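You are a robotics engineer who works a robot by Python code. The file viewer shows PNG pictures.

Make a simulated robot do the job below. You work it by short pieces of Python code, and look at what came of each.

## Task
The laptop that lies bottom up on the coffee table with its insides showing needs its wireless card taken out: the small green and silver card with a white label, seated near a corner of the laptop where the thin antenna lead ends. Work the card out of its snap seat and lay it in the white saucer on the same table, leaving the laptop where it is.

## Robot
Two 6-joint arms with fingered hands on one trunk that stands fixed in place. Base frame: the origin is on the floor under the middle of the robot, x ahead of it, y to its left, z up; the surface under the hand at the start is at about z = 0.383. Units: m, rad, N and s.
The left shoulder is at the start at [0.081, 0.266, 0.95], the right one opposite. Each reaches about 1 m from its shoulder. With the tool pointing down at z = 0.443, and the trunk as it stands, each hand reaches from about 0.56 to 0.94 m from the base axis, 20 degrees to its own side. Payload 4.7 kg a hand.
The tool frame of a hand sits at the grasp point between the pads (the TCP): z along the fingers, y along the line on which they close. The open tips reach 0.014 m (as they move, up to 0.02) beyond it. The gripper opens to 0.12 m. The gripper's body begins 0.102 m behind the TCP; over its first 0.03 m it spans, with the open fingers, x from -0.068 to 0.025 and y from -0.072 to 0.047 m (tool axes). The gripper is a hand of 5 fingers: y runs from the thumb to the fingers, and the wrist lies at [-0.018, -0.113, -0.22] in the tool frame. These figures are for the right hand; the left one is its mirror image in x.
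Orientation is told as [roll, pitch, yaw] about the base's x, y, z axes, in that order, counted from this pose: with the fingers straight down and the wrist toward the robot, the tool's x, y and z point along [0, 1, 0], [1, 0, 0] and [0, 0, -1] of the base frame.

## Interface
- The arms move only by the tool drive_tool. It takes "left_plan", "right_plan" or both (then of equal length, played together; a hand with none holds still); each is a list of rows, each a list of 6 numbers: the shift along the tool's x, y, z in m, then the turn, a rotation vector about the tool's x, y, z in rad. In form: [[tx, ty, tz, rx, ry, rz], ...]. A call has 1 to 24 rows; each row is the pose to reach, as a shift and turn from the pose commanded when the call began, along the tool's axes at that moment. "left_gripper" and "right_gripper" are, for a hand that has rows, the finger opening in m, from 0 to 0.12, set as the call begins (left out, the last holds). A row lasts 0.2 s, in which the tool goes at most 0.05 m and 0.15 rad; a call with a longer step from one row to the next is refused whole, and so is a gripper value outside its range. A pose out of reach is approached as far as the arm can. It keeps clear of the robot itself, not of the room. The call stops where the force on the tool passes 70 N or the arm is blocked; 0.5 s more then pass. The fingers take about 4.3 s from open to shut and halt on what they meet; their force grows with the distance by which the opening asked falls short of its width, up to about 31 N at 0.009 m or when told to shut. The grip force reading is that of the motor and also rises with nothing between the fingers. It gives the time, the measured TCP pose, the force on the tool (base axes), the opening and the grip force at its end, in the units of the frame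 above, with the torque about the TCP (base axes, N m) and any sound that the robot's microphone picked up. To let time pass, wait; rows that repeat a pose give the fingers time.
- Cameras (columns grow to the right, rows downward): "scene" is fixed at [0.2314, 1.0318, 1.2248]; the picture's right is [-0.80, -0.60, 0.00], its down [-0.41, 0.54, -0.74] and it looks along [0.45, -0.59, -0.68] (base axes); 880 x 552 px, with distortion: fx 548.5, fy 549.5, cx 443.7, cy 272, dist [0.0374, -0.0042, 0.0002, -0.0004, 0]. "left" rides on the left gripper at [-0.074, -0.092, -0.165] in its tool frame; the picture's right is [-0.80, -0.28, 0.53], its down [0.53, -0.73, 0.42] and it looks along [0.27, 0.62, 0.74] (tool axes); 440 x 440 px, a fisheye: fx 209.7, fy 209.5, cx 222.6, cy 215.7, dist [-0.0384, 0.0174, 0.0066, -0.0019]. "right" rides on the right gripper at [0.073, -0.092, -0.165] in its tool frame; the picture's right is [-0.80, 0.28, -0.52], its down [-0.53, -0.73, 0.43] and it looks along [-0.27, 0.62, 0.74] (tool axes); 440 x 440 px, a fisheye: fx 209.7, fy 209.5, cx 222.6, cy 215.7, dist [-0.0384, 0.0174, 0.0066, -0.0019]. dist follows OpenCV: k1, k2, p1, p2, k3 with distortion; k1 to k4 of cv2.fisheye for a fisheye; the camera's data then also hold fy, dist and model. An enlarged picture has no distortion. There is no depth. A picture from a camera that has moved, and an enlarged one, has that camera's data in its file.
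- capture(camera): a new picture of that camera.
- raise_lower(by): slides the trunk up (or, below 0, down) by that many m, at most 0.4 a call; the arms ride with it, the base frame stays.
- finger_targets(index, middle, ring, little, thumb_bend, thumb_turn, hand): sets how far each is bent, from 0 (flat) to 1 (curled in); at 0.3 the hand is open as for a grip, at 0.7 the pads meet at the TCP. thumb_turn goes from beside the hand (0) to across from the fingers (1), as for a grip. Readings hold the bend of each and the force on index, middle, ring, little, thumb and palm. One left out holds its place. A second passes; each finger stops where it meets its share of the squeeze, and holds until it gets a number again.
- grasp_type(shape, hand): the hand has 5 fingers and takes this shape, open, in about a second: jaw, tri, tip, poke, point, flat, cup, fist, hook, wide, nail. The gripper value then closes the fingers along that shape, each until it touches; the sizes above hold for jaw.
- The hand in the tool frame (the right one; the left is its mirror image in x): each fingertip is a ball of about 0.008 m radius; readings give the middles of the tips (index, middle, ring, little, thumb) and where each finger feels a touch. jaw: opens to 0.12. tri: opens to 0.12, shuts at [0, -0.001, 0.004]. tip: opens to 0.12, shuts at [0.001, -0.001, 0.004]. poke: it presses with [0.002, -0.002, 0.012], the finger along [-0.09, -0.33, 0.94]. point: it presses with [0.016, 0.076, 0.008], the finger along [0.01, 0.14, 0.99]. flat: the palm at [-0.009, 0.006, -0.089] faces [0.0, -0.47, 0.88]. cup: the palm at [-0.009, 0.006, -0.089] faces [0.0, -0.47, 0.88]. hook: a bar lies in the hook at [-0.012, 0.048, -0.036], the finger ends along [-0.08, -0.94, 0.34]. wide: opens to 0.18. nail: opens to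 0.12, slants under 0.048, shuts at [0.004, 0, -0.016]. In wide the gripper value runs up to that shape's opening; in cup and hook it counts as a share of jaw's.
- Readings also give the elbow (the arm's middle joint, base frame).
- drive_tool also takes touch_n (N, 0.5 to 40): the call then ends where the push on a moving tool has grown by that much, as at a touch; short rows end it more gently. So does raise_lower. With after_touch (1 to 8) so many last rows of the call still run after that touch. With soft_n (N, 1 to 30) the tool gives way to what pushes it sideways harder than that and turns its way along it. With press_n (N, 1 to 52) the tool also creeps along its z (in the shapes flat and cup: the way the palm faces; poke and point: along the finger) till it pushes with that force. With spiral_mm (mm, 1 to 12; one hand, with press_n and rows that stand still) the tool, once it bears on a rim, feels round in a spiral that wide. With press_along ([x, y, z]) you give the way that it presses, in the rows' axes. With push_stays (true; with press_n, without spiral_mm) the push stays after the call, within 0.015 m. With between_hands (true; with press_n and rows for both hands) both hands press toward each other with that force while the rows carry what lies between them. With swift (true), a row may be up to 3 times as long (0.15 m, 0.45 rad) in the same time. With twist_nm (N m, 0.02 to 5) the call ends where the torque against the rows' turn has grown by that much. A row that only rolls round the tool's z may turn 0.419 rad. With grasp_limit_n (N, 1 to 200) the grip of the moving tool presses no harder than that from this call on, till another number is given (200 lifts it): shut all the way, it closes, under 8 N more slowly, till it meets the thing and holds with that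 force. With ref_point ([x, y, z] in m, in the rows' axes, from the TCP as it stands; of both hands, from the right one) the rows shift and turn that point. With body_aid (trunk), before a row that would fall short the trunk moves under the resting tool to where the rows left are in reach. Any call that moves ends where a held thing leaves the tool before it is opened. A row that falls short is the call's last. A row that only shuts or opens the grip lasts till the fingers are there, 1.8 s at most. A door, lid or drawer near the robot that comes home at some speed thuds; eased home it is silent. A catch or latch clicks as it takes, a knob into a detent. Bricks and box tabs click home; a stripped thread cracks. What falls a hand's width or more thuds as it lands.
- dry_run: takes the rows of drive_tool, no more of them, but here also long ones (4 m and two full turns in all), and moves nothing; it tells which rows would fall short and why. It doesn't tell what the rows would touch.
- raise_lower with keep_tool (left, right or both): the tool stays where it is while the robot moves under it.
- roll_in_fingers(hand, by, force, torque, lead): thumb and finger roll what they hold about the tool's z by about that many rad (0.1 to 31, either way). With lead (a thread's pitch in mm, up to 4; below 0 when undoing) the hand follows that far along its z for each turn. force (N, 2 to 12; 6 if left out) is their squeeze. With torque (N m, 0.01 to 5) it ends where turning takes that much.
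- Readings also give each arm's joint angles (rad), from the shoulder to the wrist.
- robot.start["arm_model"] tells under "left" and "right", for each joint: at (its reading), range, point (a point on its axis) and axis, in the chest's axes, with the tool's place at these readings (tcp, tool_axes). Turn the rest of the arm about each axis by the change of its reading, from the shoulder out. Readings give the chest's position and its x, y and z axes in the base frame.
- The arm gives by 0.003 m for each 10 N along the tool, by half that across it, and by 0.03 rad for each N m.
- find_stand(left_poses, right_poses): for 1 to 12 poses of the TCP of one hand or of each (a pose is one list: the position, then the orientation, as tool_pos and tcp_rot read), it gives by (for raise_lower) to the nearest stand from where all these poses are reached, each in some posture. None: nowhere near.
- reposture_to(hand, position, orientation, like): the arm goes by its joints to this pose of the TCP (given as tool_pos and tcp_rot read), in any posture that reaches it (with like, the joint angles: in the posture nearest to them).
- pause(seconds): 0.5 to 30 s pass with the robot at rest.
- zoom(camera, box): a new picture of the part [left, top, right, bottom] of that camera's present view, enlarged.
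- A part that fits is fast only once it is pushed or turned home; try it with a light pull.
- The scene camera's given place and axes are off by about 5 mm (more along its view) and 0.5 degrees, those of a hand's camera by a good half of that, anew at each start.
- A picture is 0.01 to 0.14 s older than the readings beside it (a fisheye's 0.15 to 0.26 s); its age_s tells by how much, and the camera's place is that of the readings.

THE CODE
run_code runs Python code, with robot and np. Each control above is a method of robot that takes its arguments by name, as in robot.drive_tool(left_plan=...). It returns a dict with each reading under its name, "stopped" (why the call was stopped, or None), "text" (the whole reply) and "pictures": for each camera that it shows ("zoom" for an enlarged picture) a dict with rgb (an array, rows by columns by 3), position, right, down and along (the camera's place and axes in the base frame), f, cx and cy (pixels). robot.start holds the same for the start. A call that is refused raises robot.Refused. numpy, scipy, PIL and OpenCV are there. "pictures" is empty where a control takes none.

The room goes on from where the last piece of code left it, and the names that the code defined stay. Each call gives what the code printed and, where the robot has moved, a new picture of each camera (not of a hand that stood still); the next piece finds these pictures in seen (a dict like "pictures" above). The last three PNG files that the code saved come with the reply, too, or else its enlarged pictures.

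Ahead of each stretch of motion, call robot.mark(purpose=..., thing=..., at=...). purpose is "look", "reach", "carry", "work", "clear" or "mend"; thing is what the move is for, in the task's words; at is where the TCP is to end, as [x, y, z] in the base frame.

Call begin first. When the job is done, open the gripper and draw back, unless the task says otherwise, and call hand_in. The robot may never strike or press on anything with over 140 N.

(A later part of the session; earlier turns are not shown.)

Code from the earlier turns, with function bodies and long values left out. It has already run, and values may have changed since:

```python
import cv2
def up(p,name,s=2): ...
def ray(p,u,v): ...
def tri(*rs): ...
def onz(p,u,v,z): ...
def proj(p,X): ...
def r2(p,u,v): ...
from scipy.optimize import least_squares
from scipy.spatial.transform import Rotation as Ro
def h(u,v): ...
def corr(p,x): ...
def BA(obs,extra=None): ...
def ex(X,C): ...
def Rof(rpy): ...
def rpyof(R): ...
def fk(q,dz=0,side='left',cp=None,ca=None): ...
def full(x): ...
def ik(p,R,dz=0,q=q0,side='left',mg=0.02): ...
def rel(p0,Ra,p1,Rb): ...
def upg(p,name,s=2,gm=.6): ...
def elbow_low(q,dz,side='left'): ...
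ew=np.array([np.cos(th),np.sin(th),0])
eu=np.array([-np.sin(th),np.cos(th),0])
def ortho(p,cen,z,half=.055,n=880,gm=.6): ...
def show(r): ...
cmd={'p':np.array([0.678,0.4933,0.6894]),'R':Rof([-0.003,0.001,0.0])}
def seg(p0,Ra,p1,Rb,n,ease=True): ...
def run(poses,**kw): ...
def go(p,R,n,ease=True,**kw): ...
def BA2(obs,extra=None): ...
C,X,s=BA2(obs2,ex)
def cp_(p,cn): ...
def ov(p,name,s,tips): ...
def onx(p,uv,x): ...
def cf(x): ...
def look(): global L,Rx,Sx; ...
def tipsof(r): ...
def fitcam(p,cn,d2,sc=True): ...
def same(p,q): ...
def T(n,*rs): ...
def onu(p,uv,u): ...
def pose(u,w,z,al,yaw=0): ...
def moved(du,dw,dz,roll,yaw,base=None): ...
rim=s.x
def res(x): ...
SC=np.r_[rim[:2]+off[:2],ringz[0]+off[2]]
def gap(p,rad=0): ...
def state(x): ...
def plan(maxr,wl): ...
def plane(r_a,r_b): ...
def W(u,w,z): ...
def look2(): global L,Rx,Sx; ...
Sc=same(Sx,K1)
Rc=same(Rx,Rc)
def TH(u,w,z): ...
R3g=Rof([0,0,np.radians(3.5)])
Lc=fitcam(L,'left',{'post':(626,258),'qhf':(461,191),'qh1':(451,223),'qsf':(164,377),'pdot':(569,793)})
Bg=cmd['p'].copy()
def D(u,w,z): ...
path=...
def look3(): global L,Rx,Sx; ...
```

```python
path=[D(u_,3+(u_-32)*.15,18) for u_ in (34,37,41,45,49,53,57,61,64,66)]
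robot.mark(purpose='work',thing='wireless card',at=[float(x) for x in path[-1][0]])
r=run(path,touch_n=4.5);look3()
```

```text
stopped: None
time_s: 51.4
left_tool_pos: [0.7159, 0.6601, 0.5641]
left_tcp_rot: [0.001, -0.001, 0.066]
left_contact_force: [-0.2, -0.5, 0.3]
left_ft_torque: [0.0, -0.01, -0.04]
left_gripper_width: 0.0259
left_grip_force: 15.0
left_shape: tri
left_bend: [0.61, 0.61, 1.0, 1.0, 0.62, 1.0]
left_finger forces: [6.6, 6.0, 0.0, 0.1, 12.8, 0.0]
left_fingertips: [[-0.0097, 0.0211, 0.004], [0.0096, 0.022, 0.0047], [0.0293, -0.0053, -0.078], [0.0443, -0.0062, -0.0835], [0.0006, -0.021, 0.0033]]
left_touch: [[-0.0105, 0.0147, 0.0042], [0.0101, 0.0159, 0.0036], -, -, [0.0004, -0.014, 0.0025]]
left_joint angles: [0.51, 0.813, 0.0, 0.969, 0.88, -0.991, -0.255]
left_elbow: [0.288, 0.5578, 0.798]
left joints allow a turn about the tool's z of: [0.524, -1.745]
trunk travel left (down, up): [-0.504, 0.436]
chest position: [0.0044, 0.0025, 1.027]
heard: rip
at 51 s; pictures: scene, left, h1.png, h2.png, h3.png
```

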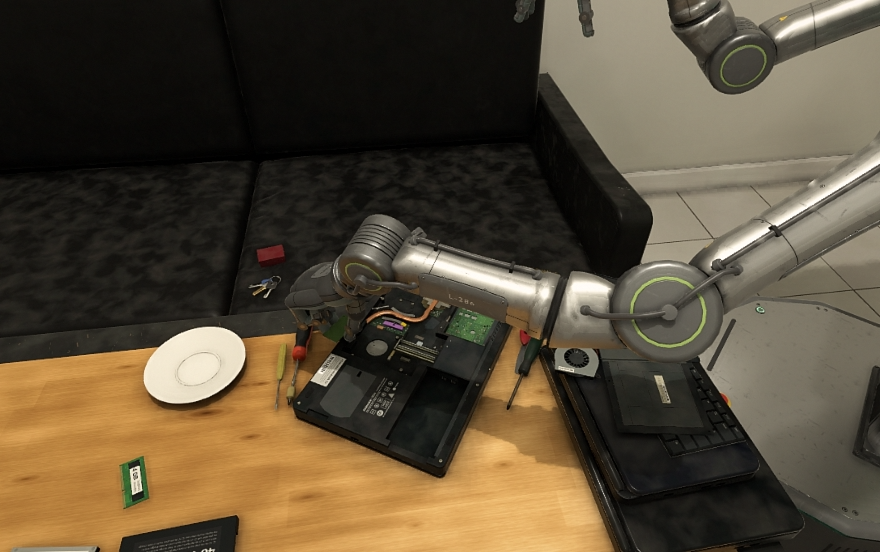

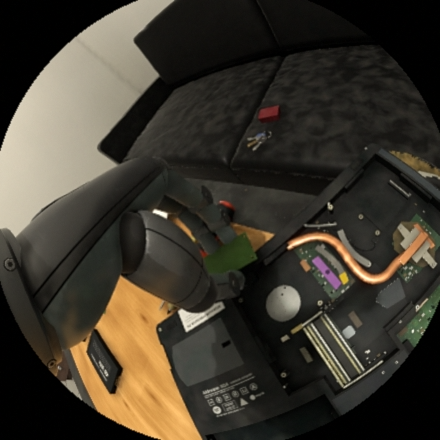

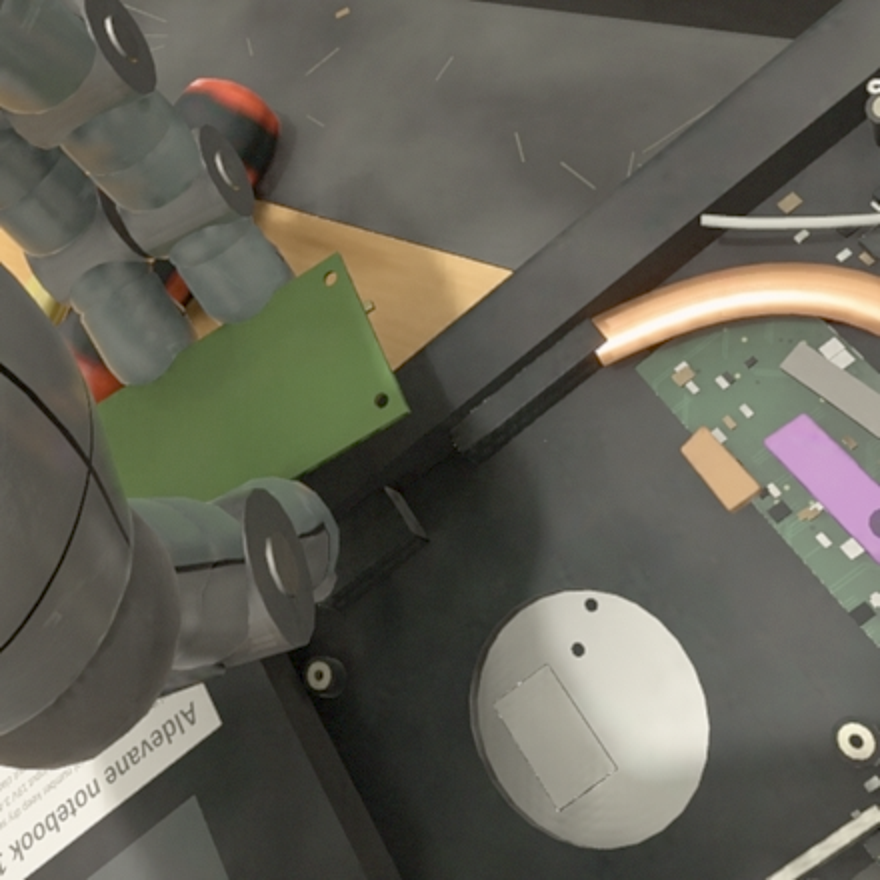

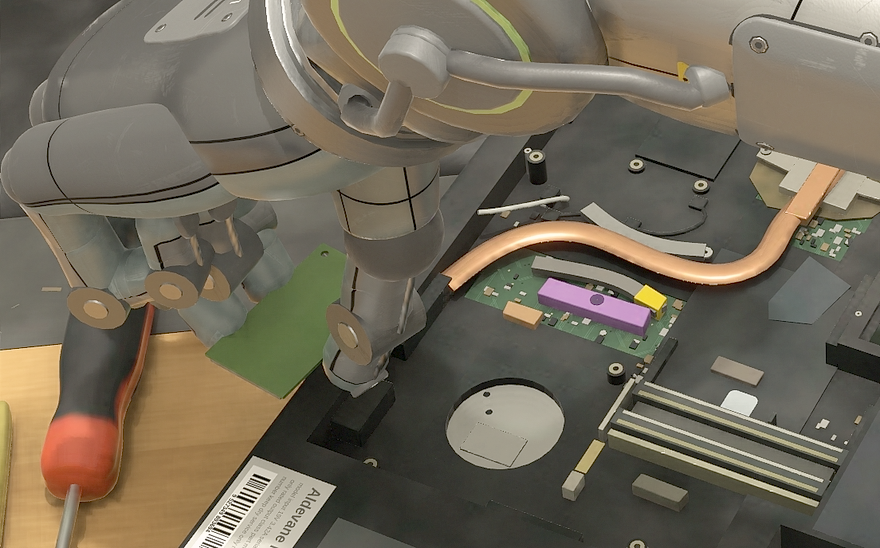

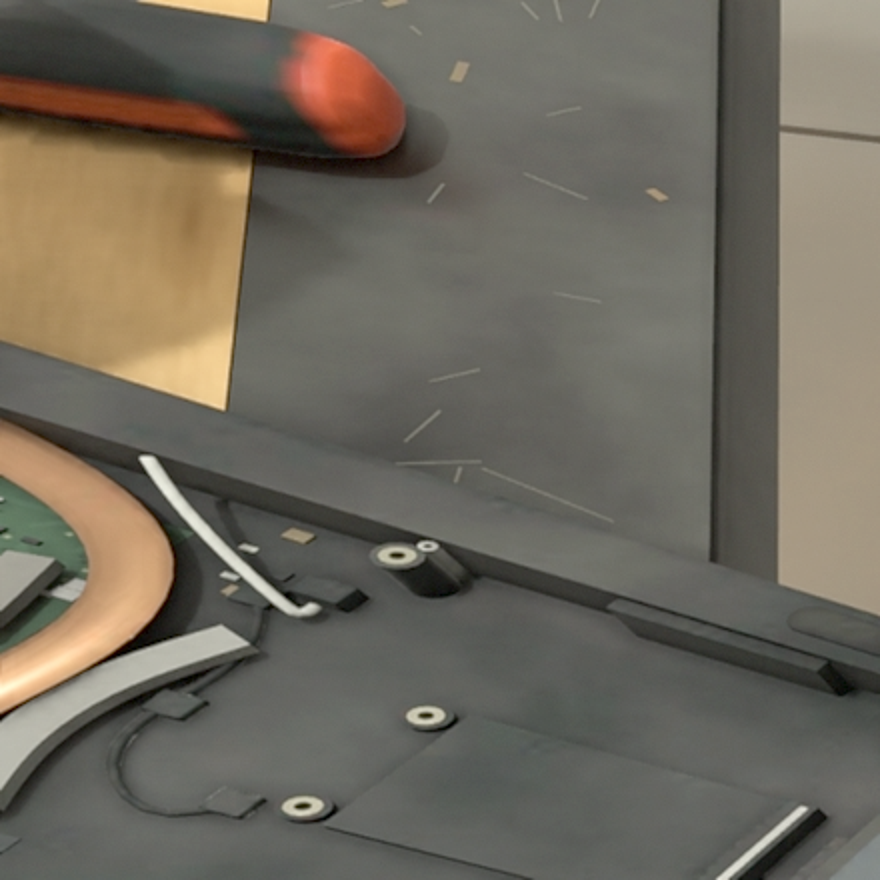

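```python
r10=r
cardc=np.array([-.002,.0005,.0035]);cardR=np.array([[1,0,0],[0,1,.04],[0,.04,-1.]])
cor=[cardc+cardR@np.array([i*.0255,j*.015,-.002]) for i in(-1,1) for j in(-1,1)]
sph=[((.0005,-.021,.0035),.0085),((.004,-.027,.0105),.0015),((-.004,-.027,.0105),.0015),((.004,-.03,-.022),.012),((-.01,.021,.0045),.008),((.01,.022,.0045),.008),((.045,.0,-.055),.012),((.05,.03,-.05),.012)]
q10=np.array(r['left_joint angles']);fo=cmd['p']-fk(q10,.08)[0];print(fo)
sols={(m_,w_):plan(m_,w_) for m_ in (.005,.012,.02) for w_ in (0,.5)}
```

```text
[ 0.0011  0.0026 -0.0063]
0.005 0 True dz -0.18 q [ 1.0777  0.8513  0.      0.3     0.0884 -0.6331  1.0934] 
  p [0.8599 0.8217 0.5349] rpy [-29.7527 -14.8155  75.0113] card c [-0.0039 -0.0032  0.0173] corners [0.0245 0.0311 0.     0.0067] tilt 31.83318917614229 elbow (array([0.4258, 0.5186, 0.7074]), np.float64(0.628191135231034)) 
  sph [ 0.0021 -0.      0.0034  0.0117  0.0175  0.0082  0.0172  0.0184]
0.005 0.5 True dz -0.18 q [ 1.0779  0.8511  0.      0.3     0.0866 -0.6336  1.0953] 
  p [0.8599 0.8217 0.5349] rpy [-29.7527 -14.8156  75.0685] card c [-0.0039 -0.0032  0.0173] corners [0.0245 0.0311 0.     0.0067] tilt 31.833237653673844 elbow (array([0.4259, 0.5185, 0.7074]), np.float64(0.6281933137977845)) 
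  sph [ 0.0021 -0.      0.0034  0.0117  0.0175  0.0082  0.0172  0.0184]
0.012 0 False dz -0.18 q [ 1.0828  0.8573  0.      0.3     0.4283 -0.5058 -0.4282] 
  p [0.8592 0.8195 0.5368] rpy [ 28.1768 -20.3064   8.7316] card c [-0.0063 -0.0053  0.0174] corners [-0.0003  0.0091  0.022   0.0317] tilt 32.79252174284143 elbow (array([0.4254, 0.52  , 0.7104]), np.float64(0.6311934566940967)) 
  sph [ 0.002   0.0014 -0.0003  0.0134  0.0122  0.0214  0.0687  0.0823]
0.012 0.5 True dz -0.18 q [ 1.0941  0.8581  0.      0.3     0.1285 -0.7787  1.4566] 
  p [0.8534 0.8181 0.536 ] rpy [-40.3191   1.117   91.4743] card c [-0.0102 -0.0063  0.0188] corners [ 0.0345  0.033  -0.     -0.    ] tilt 40.397213993739676 elbow (array([0.427 , 0.519 , 0.7144]), np.float64(0.6353013259094566)) 
  sph [0.0074 0.0069 0.0118 0.0167 0.0148 0.0018 0.009  0.0053]
0.02 0 False dz 0.0 q [ 0.832   0.7768  0.      0.3341  0.414  -0.2287  0.5203] 
  p [0.8431 0.7937 0.5719] rpy [-18.8767 -27.3636  50.1714] card c [-0.0209 -0.0318  0.0539] corners [0.0438 0.0634 0.0333 0.0513] tilt 30.820679528506954 elbow (array([0.3893, 0.5194, 0.791 ]), np.float64(0.7105186239080539)) 
  sph [0.0237 0.0214 0.0226 0.0332 0.0555 0.0515 0.0633 0.0711]
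0.02 0.5 False dz -0.116 q [ 1.0127  0.9436  0.      0.3211  0.3795 -0.8867  1.1475] 
  p [0.7886 0.8477 0.5616] rpy [-31.173    5.1874  85.8393] card c [-0.0753  0.0229  0.0438] corners [0.0505 0.0433 0.0163 0.0126] tilt 31.947435835495998 elbow (array([0.3963, 0.553 , 0.7708]), np.float64(0.6905989356122705)) 
  sph [0.0218 0.0217 0.0253 0.043  0.0231 0.0206 0.063  0.0534]
at 51 s; pictures: none, as the robot has not moved
```

```python
def evalp(xy,rpy,dz):
    R=Rof(np.radians(rpy));p=np.r_[xy,.56]
    for _ in range(20):
        g_=min([gap(p+R@k) for k in cor]+[gap(p+R@np.array(s_),rad) for s_,rad in sph]);p[2]-=g_*.9
    q,er=ik(p-fo,R,dz,q10)
    print(rpy,dz,'p',p,'er',round(er,4),'q',q,'elb',round(elbow_low(q,dz)[1],3),'\n   card',p+R@cardc-SC,np.array([gap(p+R@k) for k in cor]),'thumb',np.array([gap(p+R@np.array(s_),rad) for s_,rad in sph[:3]]),'cam',p+R@[-.074,-.092,-.165])
    return p,R
for rpy in ((28,-20,10),(30,-18,6),(-31,-14,76),(-32,-12,79)):
    for dz in (-.15,-.165):
        evalp([.856,.817],rpy,dz)
```

```text
(28, -20, 10) -0.15 p [0.856  0.817  0.5388] er 0.0 q [ 1.0612  0.836   0.      0.2787  0.3836 -0.4681 -0.3718] elb 0.649 
   card [-0.0096 -0.0077  0.0194] [0.     0.011  0.0223 0.0335] thumb [0.0027 0.0036 0.    ] cam [0.7583 0.6548 0.6116]
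(28, -20, 10) -0.165 p [0.856  0.817  0.5388] er 0.0 q [ 1.0433  0.8472  0.      0.3547  0.3683 -0.5274 -0.3404] elb 0.63 
   card [-0.0096 -0.0077  0.0194] [0.     0.011  0.0223 0.0335] thumb [0.0027 0.0036 0.    ] cam [0.7583 0.6548 0.6116]
(30, -18, 6) -0.15 p [0.856  0.817  0.5391] er 0.0007 q [ 1.1154  0.8407  0.      0.1707  0.5061 -0.4318 -0.5882] elb 0.669 
   card [-0.0097 -0.0077  0.0197] [-0.      0.01    0.0243  0.0342] thumb [0.0038 0.0051 0.0012] cam [0.7518 0.6587 0.6114]
(30, -18, 6) -0.165 p [0.856  0.817  0.5391] er 0.0 q [ 1.0775  0.8523  0.      0.2878  0.4623 -0.5104 -0.5146] elb 0.643 
   card [-0.0097 -0.0077  0.0197] [-0.      0.01    0.0243  0.0342] thumb [0.0038 0.0051 0.0012] cam [0.7518 0.6587 0.6114]
(-31, -14, 76) -0.15 p [0.856 0.817 0.537] er 0.0 q [ 1.0061  0.8369  0.      0.3701  0.0893 -0.6404  1.1606] elb 0.631 
   card [-0.0078 -0.0078  0.0194] [0.0265 0.0336 0.     0.0081] thumb [0.0027 0.0007 0.0047] cam [0.803  0.6935 0.689 ]
(-31, -14, 76) -0.165 p [0.856 0.817 0.537] er 0.0 q [ 0.9994  0.848   0.      0.4226  0.1024 -0.6878  1.1534] elb 0.616 
   card [-0.0078 -0.0078  0.0194] [0.0265 0.0336 0.     0.0081] thumb [0.0027 0.0007 0.0047] cam [0.803  0.6935 0.689 ]
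(-32, -12, 79) -0.15 p [0.856  0.817  0.5369] er 0.0 q [ 1.0411  0.8315  0.      0.3135  0.0591 -0.6455  1.2208] elb 0.641 
   card [-0.0077 -0.0077  0.0193] [0.0283 0.0335 0.     0.0071] thumb [0.0033 0.0015 0.0056] cam [0.8075 0.6968 0.693 ]
(-32, -12, 79) -0.165 p [0.856  0.817  0.5369] er 0.0 q [ 1.0282  0.8426  0.      0.3791  0.0748 -0.7005  1.2135] elb 0.624 
   card [-0.0077 -0.0077  0.0193] [0.0283 0.0335 0.     0.0071] thumb [0.0033 0.0015 0.0056] cam [0.8075 0.6968 0.693 ]
at 51 s; pictures: none, as the robot has not moved
```

```python
DZ=-.15;Pp,Rp=evalp([.857,.818],(-30,-15,74),DZ)
Pt=Pp+[0,0,.08-DZ];p0=cmd['p'].copy();Ra=cmd['R'].copy()
c1=p0+[.01,.03,.09];c2=Pt+[-.06,-.07,-.04];rv=Ro.from_matrix(Ra.T@Rp).as_rotvec();path=[]
for i in range(1,21):
    s_=i/20;s_=s_*s_*(3-2*s_)
    path.append(((1-s_)**3*p0+3*(1-s_)**2*s_*c1+3*(1-s_)*s_**2*c2+s_**3*Pt,Ra@Ro.from_rotvec(rv*s_**1.2).as_matrix()))
q=q10;lows=[]
for p,R in path:
    q,er=ik(p-fo,R,.08,q);lows.append((er,elbow_low(q,.08)[1]))
lows=np.array(lows);print(lows[:,0].max(),lows[:,1].min())
dr=robot.dry_run(left_plan=[rel(cmd['p'],cmd['R'],p,R) for p,R in path]);print(dr['text'])
if 'every row is in reach' in dr['text'] and lows[:,1].min()>.63:
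    robot.mark(purpose='carry',thing='wireless card',at=[float(x) for x in Pp])
    r=run(path)
    if r['stopped'] is None:
        r=robot.raise_lower(by=-.185);show(r);print(r['right_elbow'],r['right_tool_pos'],r['right_contact_force'])
        cmd['p']=cmd['p']-[0,0,.185]
```

```text
(-30, -15, 74) -0.15 p [0.857  0.818  0.5369] er 0.0 q [ 1.0185  0.8388  0.      0.3389  0.1072 -0.6068  1.1027] elb 0.635 
   card [-0.0068 -0.0069  0.0193] [0.0258 0.0333 0.0004 0.0087] thumb [0.0025 0.     0.0039] cam [0.802  0.6929 0.6869]
2.8004230703018554e-08 0.7174455240277854
every row is in reach
left fingertips at the last pose, as now bent (base frame): [[0.872, 0.834, 0.774], [0.856, 0.843, 0.765], [0.789, 0.818, 0.816], [0.774, 0.822, 0.815], [0.852, 0.799, 0.759]]
stopped: None
time_s: 56.0
left_tool_pos: [0.8594, 0.8206, 0.7676]
left_tcp_rot: [-0.524, -0.265, 1.292]
left_contact_force: [0.1, 0.0, -0.9]
left_ft_torque: [-0.02, -0.02, 0.04]
left_gripper_width: 0.0257
left_grip_force: 14.2
left_shape: tri
left_bend: [0.62, 0.62, 1.0, 1.0, 0.62, 1.0]
left_finger forces: [6.6, 6.6, 0.0, 0.0, 13.1, 0.1]
left_fingertips: [[-0.0097, 0.0211, 0.004], [0.0099, 0.0206, 0.0041], [0.0293, -0.0053, -0.078], [0.0443, -0.0062, -0.0835], [0.0006, -0.021, 0.0033]]
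left_touch: [[-0.0102, 0.0146, 0.0044], [0.01, 0.0149, 0.0037], -, -, [-0.0004, -0.0145, 0.0028]]
left_joint angles: [1.011, 0.84, 0.0, 0.353, 0.103, -0.606, 1.112]
left_elbow: [0.4145, 0.5227, 0.9396]
left joints allow a turn about the tool's z of: [0.349, 0.0]
trunk travel left (down, up): [-0.504, 0.436]
chest position: [0.0053, 0.0032, 1.0288]
stopped: None
time_s: 59.0
left_tool_pos: [0.8593, 0.8189, 0.5836]
left_tcp_rot: [-0.524, -0.265, 1.292]
left_contact_force: [0.5, 0.2, -0.4]
left_ft_torque: [0.0, -0.01, 0.0]
left_gripper_width: 0.026
left_grip_force: 14.3
left_shape: tri
left_bend: [0.61, 0.62, 1.0, 1.0, 0.62, 1.0]
left_finger forces: [6.8, 5.7, 0.1, 0.0, 12.5, 0.0]
left_fingertips: [[-0.0097, 0.0211, 0.004], [0.0115, 0.0217, 0.0044], [0.0293, -0.0053, -0.078], [0.0443, -0.0062, -0.0835], [0.0006, -0.021, 0.0033]]
left_touch: [[-0.0101, 0.0143, 0.0038], [0.0112, 0.015, 0.0039], -, -, [-0.0003, -0.0155, 0.0035]]
left_joint angles: [1.021, 0.838, 0.0, 0.333, 0.098, -0.595, 1.108]
left_elbow: [0.4197, 0.5226, 0.7597]
trunk travel left (down, up): [-0.319, 0.621]
chest position: [0.0045, 0.0029, 0.8425]
[0.4103, -0.0549, 0.6608] [0.7056, 0.07, 0.6907] [-0.2, -0.3, 0.0]
at 59 s; pictures: scene, right, left
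```

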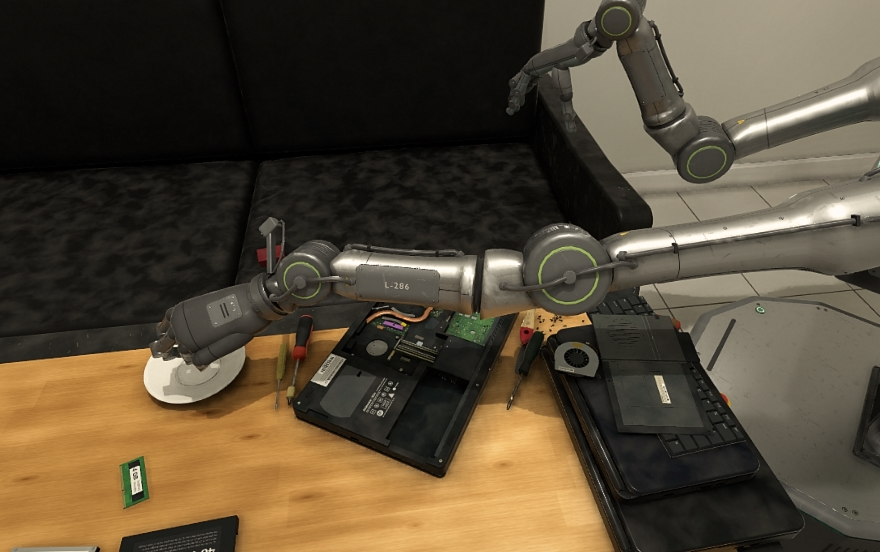

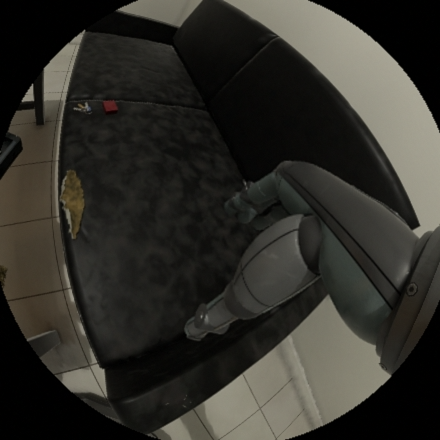

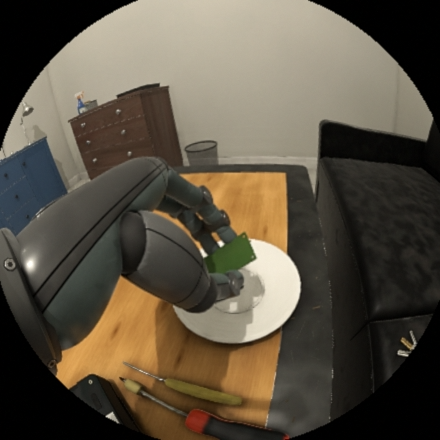

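```python
r11=r
L=robot.zoom(camera='left',box=[165,215,310,360])['pictures']['zoom']
Sx=robot.zoom(camera='scene',box=[130,315,260,415])['pictures']['zoom']
up(L,'h1.png');up(Sx,'h2.png',1)
im=L['rgb'].astype(int);m=((im.min(2)>140)).astype('uint8')
cn2=max(cv2.findContours(m,cv2.RETR_EXTERNAL,cv2.CHAIN_APPROX_NONE)[0],key=len)[::3,0]
Lc=corr(L,C['left'])
def res(x): return [np.linalg.norm(onz(Lc,*p,x[2])[:2]-x[:2])-rim[3] for p in cn2]
s=least_squares(res,rim[:3],loss='cauchy',f_scale=.0005);print(s.x,rim,(np.abs(s.fun)<.001).mean())
```

```text
[0.8677 0.822  0.5338] [0.8656 0.8239 0.5375 0.0744] 0.39896373056994816
at 59 s; pictures: h1.png, h2.png
```

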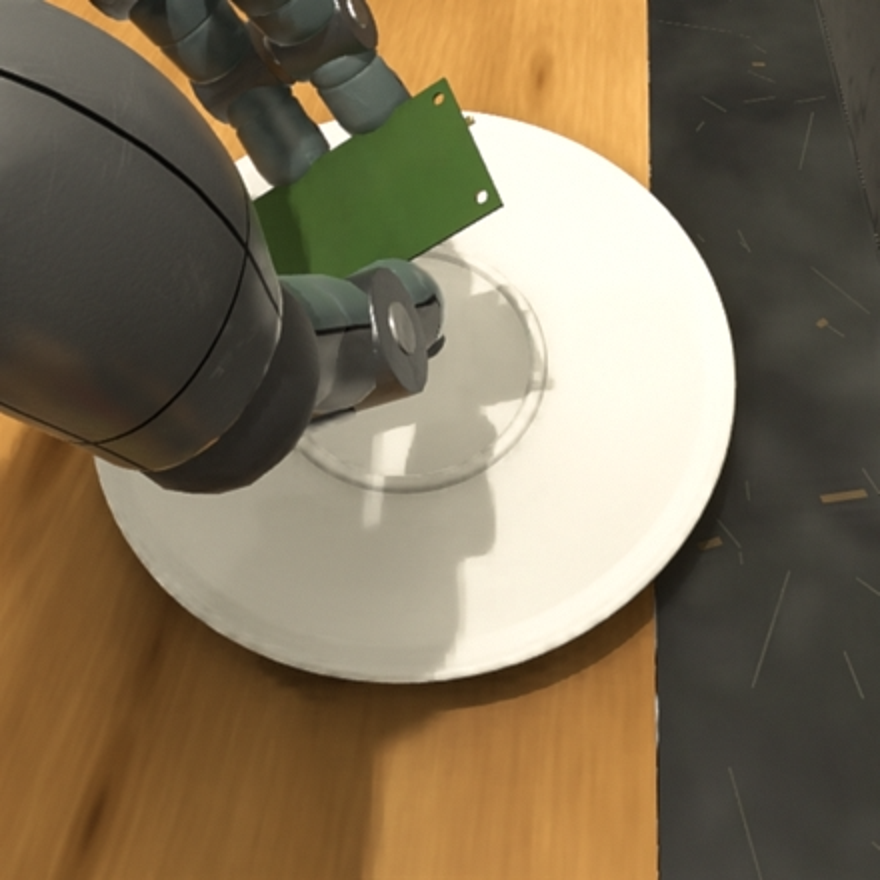

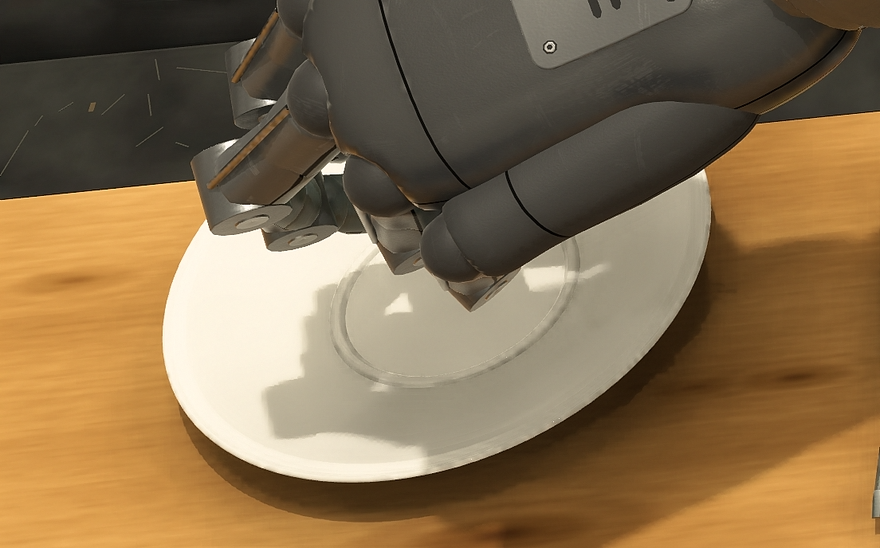

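```python
r=robot.raise_lower(by=-.041,touch_n=2.5);show(r)
if r['stopped'] is None:
    cmd['p']=cmd['p']-[0,0,.041]
    r=go(cmd['p']+[-.001,-.0007,-.013],cmd['R'],15,False,touch_n=1.5)
print(r['right_elbow'],r['right_contact_force'])
L=robot.zoom(camera='left',box=[165,190,310,335])['pictures']['zoom']
Sx=robot.zoom(camera='scene',box=[130,315,260,415])['pictures']['zoom']
up(L,'h1.png');up(Sx,'h2.png',1)
```

```text
stopped: None
time_s: 62.1
left_tool_pos: [0.8581, 0.8192, 0.5414]
left_tcp_rot: [-0.524, -0.265, 1.292]
left_contact_force: [0.2, 1.1, 0.3]
left_ft_torque: [0.01, 0.02, 0.02]
left_gripper_width: 0.0259
left_grip_force: 13.8
left_shape: tri
left_bend: [0.62, 0.61, 1.0, 1.0, 0.62, 1.0]
left_finger forces: [7.3, 5.2, 0.0, 0.0, 12.5, 0.1]
left_fingertips: [[-0.0117, 0.0209, 0.0041], [0.0114, 0.0224, 0.0049], [0.0293, -0.0053, -0.078], [0.0443, -0.0062, -0.0835], [0.0006, -0.021, 0.0033]]
left_touch: [[-0.0093, 0.0155, 0.0044], [0.0111, 0.0164, 0.0051], -, -, [-0.0002, -0.014, 0.0021]]
left_joint angles: [1.018, 0.838, 0.0, 0.335, 0.098, -0.597, 1.112]
left_elbow: [0.4186, 0.5197, 0.7218]
trunk travel left (down, up): [-0.278, 0.662]
chest position: [0.0042, 0.0029, 0.8014]
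stopped: stopped in row 8 (left hand): the force on the tool changed by as much as was asked; the commanded pose now lies on the row's line, as far along as the tool got
time_s: 64.3
left_tool_pos: [0.859, 0.8194, 0.5371]
left_tcp_rot: [-0.524, -0.265, 1.292]
left_contact_force: [-0.4, 0.4, 1.6]
left_ft_torque: [-0.04, 0.0, -0.01]
left_gripper_width: 0.0259
left_grip_force: 14.0
left_shape: tri
left_bend: [0.62, 0.61, 1.0, 1.0, 0.62, 1.0]
left_finger forces: [7.9, 5.3, 0.1, 0.1, 14.3, 0.1]
left_fingertips: [[-0.0117, 0.0209, 0.0041], [0.0114, 0.0224, 0.0049], [0.0293, -0.0053, -0.078], [0.0443, -0.0062, -0.0835], [0.0006, -0.021, 0.0033]]
left_touch: [[-0.0115, 0.016, 0.0031], [0.0108, 0.0155, 0.0053], -, -, [0.0004, -0.0157, 0.0039]]
left_joint angles: [1.026, 0.834, 0.0, 0.305, 0.094, -0.572, 1.11]
left_elbow: [0.4219, 0.5218, 0.7214]
left joints allow a turn about the tool's z of: [0.349, 0.0]
trunk travel left (down, up): [-0.279, 0.661]
chest position: [0.0041, 0.0028, 0.8015]
stopped in row 8 (left hand): the force on the tool changed by as much as was asked; the commanded pose now lies on the row's line, as far along as the tool got
[0.4122, -0.0558, 0.6193] [-0.4, -0.4, 0.2]
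at 64 s; pictures: scene, right, left, h1.png, h2.png
```

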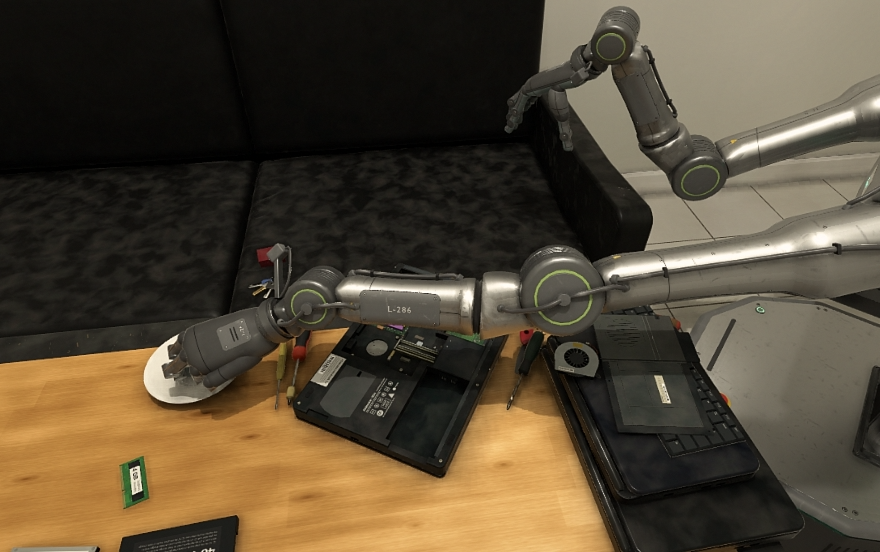

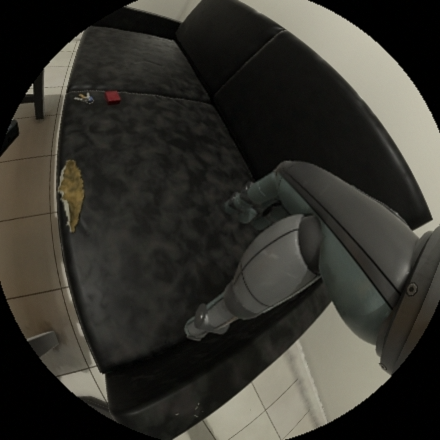

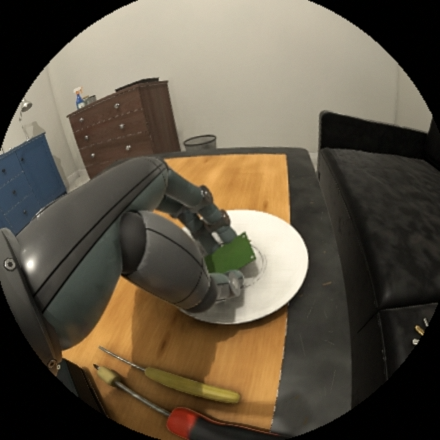

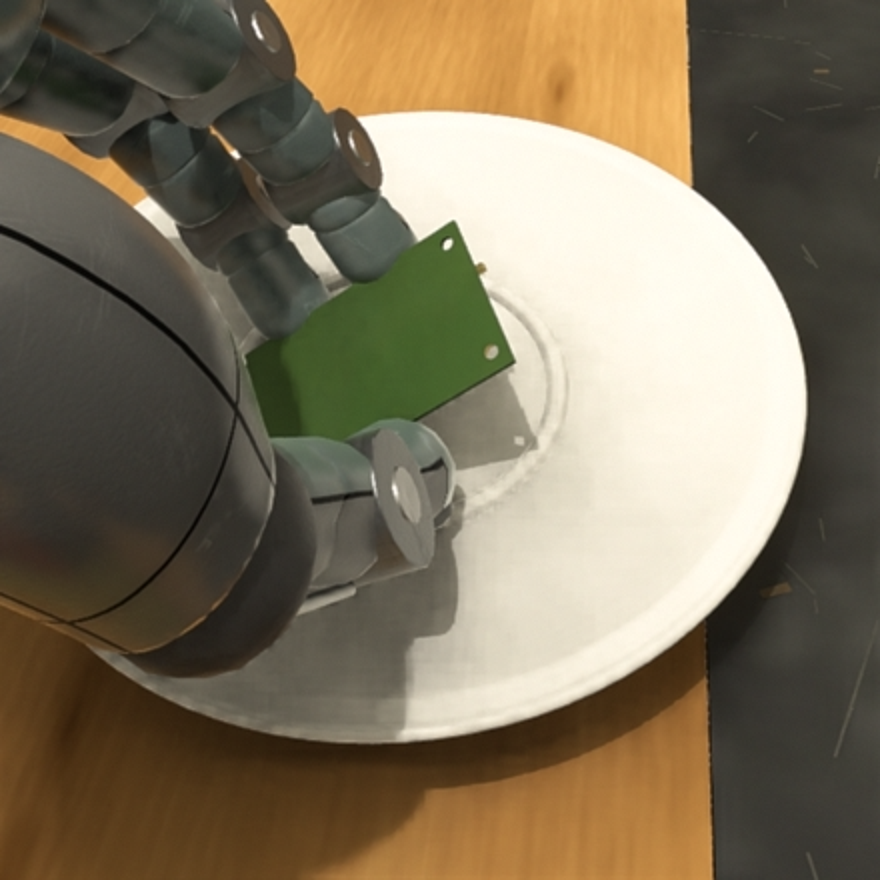

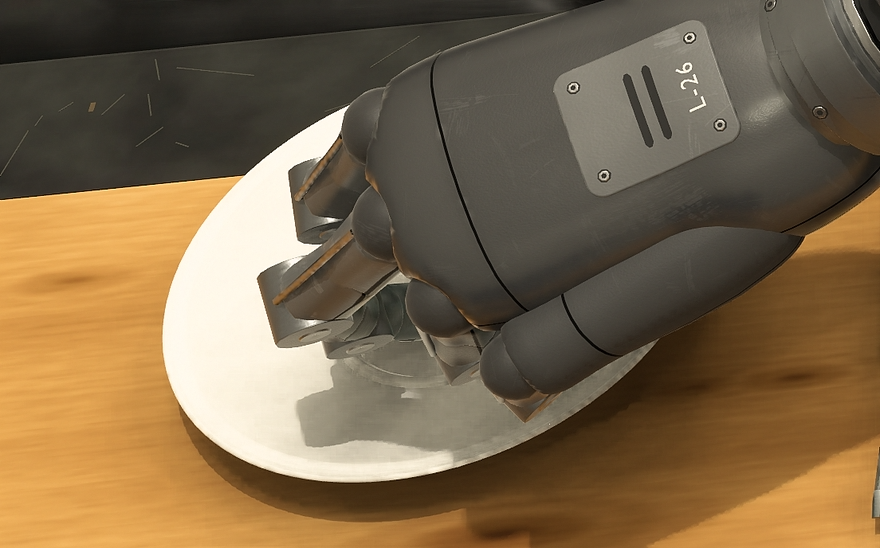

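```python
robot.mark(purpose='clear',thing='wireless card',at=[float(x) for x in cmd['p']+[0,0,.145]])
r=robot.finger_targets(index=.55,middle=.55,hand='left');show(r)
L=robot.zoom(camera='left',box=[165,190,310,335])['pictures']['zoom'];up(L,'h1.png')
```

```text
stopped: None
time_s: 65.6
left_tool_pos: [0.8589, 0.8194, 0.5371]
left_tcp_rot: [-0.524, -0.265, 1.292]
left_contact_force: [-0.5, -0.1, 2.0]
left_mean force: [-0.06, -0.26, 1.0]
left_ft_torque: [-0.04, 0.03, -0.01]
left_gripper_width: 0.0373
left_grip_force: 0.6
left_shape: fingers
left_bend: [0.56, 0.55, 1.0, 1.0, 0.62, 1.0]
left_finger forces: [0.0, 0.1, 0.1, 0.0, 1.8, 0.0]
left_fingertips: [[-0.0105, 0.0299, 0.0041], [0.0095, 0.0302, 0.0052], [0.0293, -0.0053, -0.078], [0.0443, -0.0062, -0.0835], [0.0006, -0.021, 0.0033]]
left_touch: [-, -, -, -, [0.0064, -0.0223, 0.0142]]
left_joint angles: [1.025, 0.834, 0.0, 0.305, 0.094, -0.572, 1.11]
left_elbow: [0.4219, 0.5218, 0.7214]
trunk travel left (down, up): [-0.279, 0.661]
chest position: [0.0041, 0.0028, 0.8015]
at 66 s; pictures: scene, left, h1.png
```

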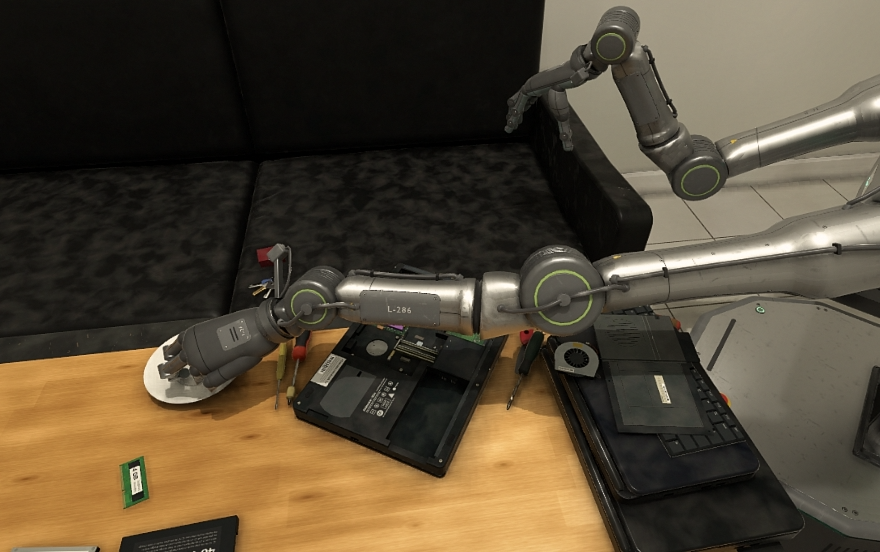

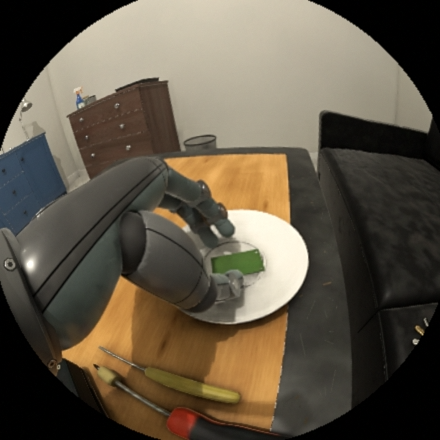

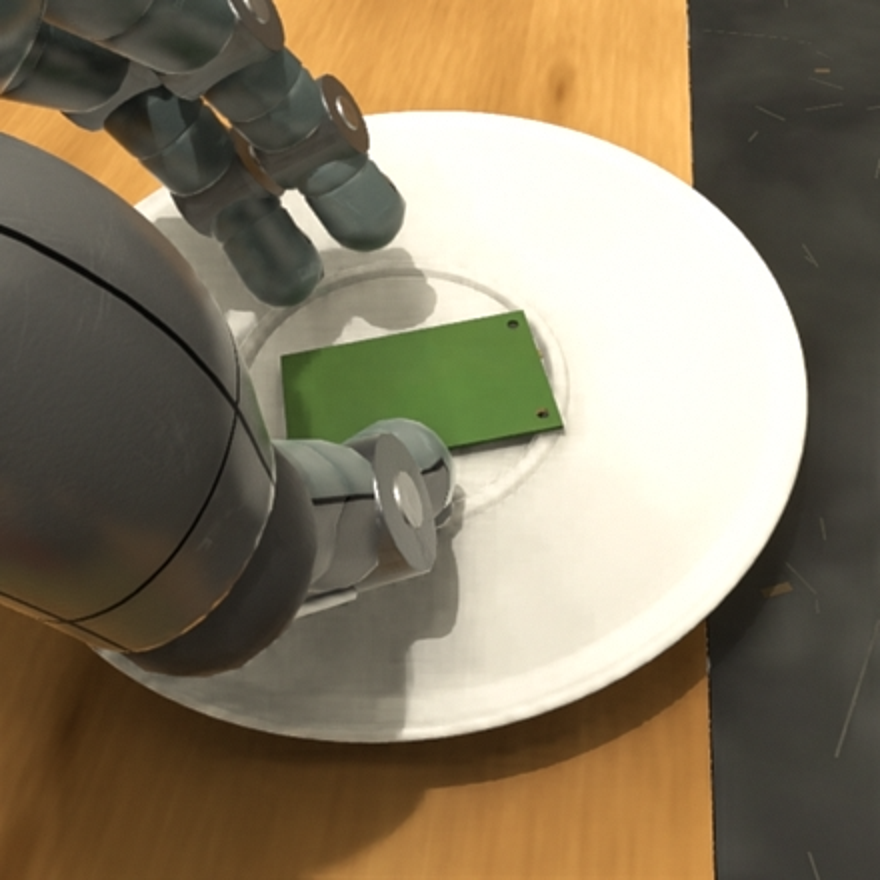

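```python
Pe=np.array([.78,.71,.72]);Re=Rof(np.radians([-15,-10,48]))
robot.mark(purpose='clear',thing='wireless card',at=[float(x) for x in Pe])
r=robot.raise_lower(by=.145);print(r['stopped'],r['left_tool_pos'])
cmd['p']=np.array(r['left_tool_pos'])
q,er=ik(Pe-fo,Re,0);print(er,elbow_low(q,0))
if r['stopped'] is None and elbow_low(q,0)[1]>.65:
    r=go(Pe,Re,10,left_gripper=.09)
f1=robot.zoom(camera='scene',box=[130,315,260,415])['pictures']['zoom'];up(f1,'h1.png',1)
f2=robot.zoom(camera='scene',box=[270,240,570,490])['pictures']['zoom'];up(f2,'h2.png',1)
```

```text
None [0.8591, 0.819, 0.6813]
6.723530477186913e-14 (array([0.3237, 0.5848, 0.7984]), np.float64(0.7170140944083588))
stopped: None
time_s: 70.5
left_tool_pos: [0.778, 0.7085, 0.7199]
left_tcp_rot: [-0.265, -0.174, 0.842]
left_contact_force: [0.9, -0.4, 0.1]
left_ft_torque: [0.03, 0.01, -0.01]
left_gripper_width: 0.0924
left_grip_force: 0.1
left_shape: tri
left_bend: [0.4, 0.4, 0.95, 0.96, 0.39, 0.99]
left_finger forces: [0.1, 0.0, 0.1, 0.0, 0.1, 0.0]
left_fingertips: [[-0.0102, 0.0537, 0.0052], [0.0095, 0.0522, 0.0045], [0.0302, -0.0083, -0.0659], [0.0432, -0.0088, -0.0735], [-0.0002, -0.055, 0.0027]]
left_joint angles: [0.667, 0.962, 0.0, 1.218, 0.497, -1.211, 0.792]
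left_elbow: [0.3171, 0.5891, 0.795]
left joints allow a turn about the tool's z of: [1.222, -1.222]
trunk travel left (down, up): [-0.424, 0.516]
chest position: [0.0045, 0.0014, 0.9467]
at 71 s; pictures: scene, right, left, h1.png, h2.png
```

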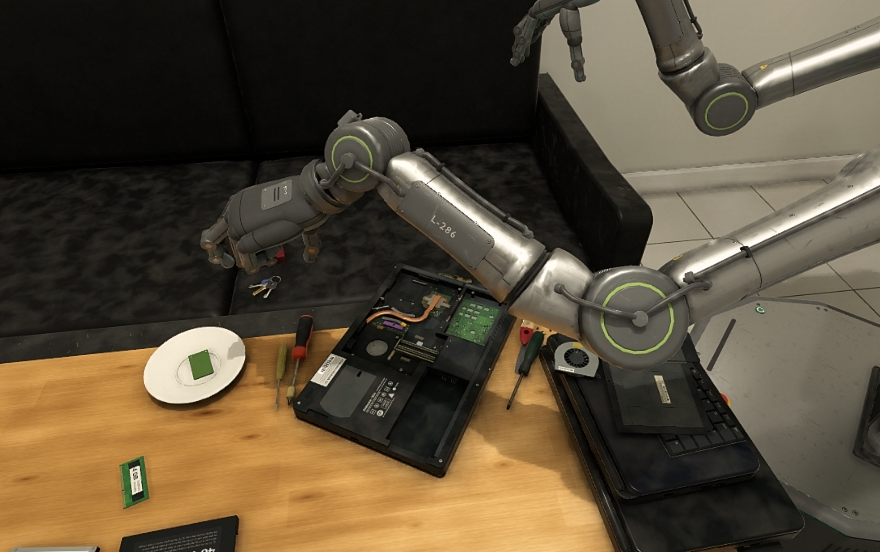

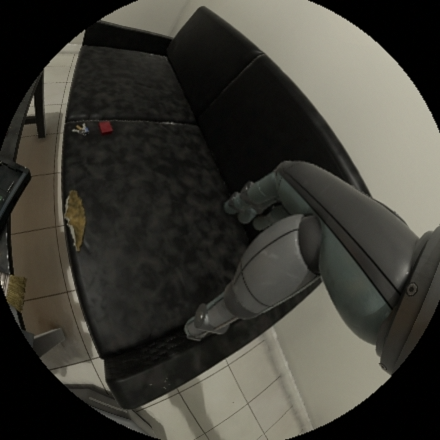

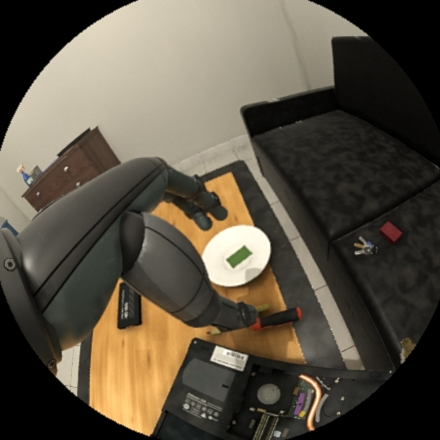

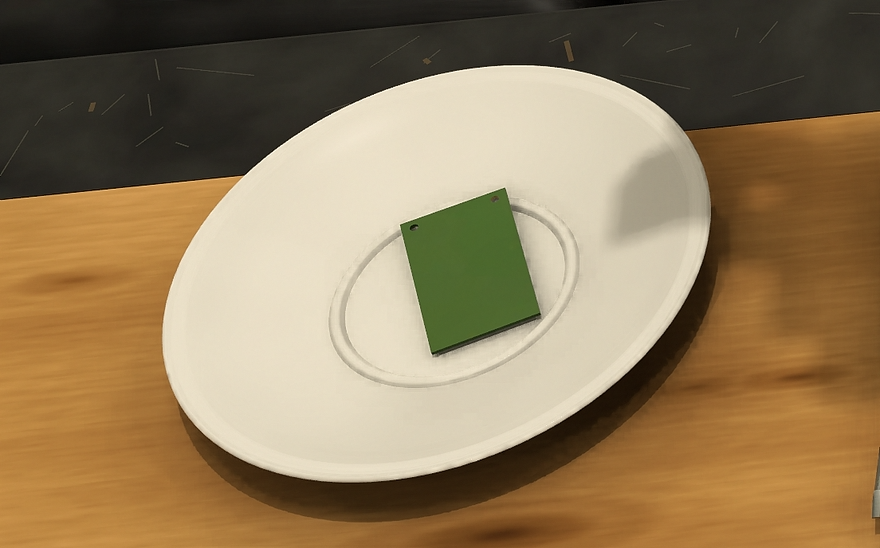

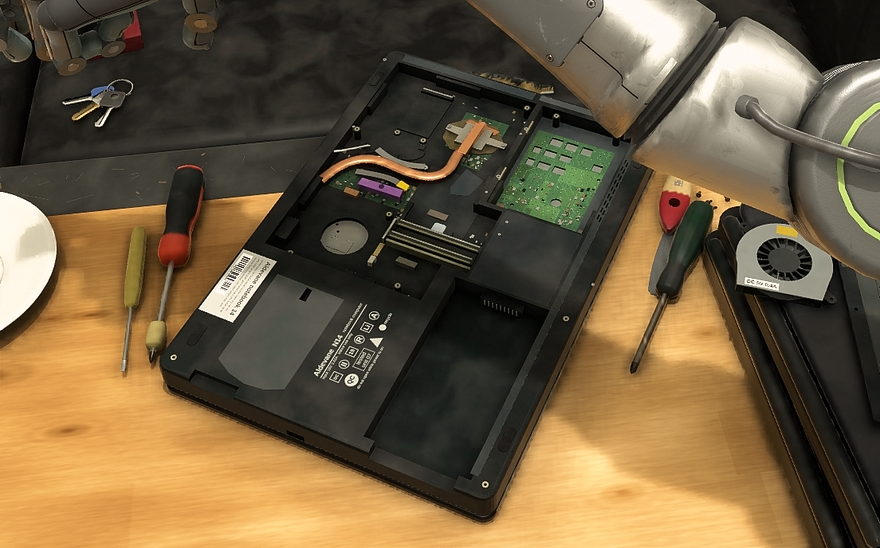

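Request:
hand_in()

```text
Handed in.
```

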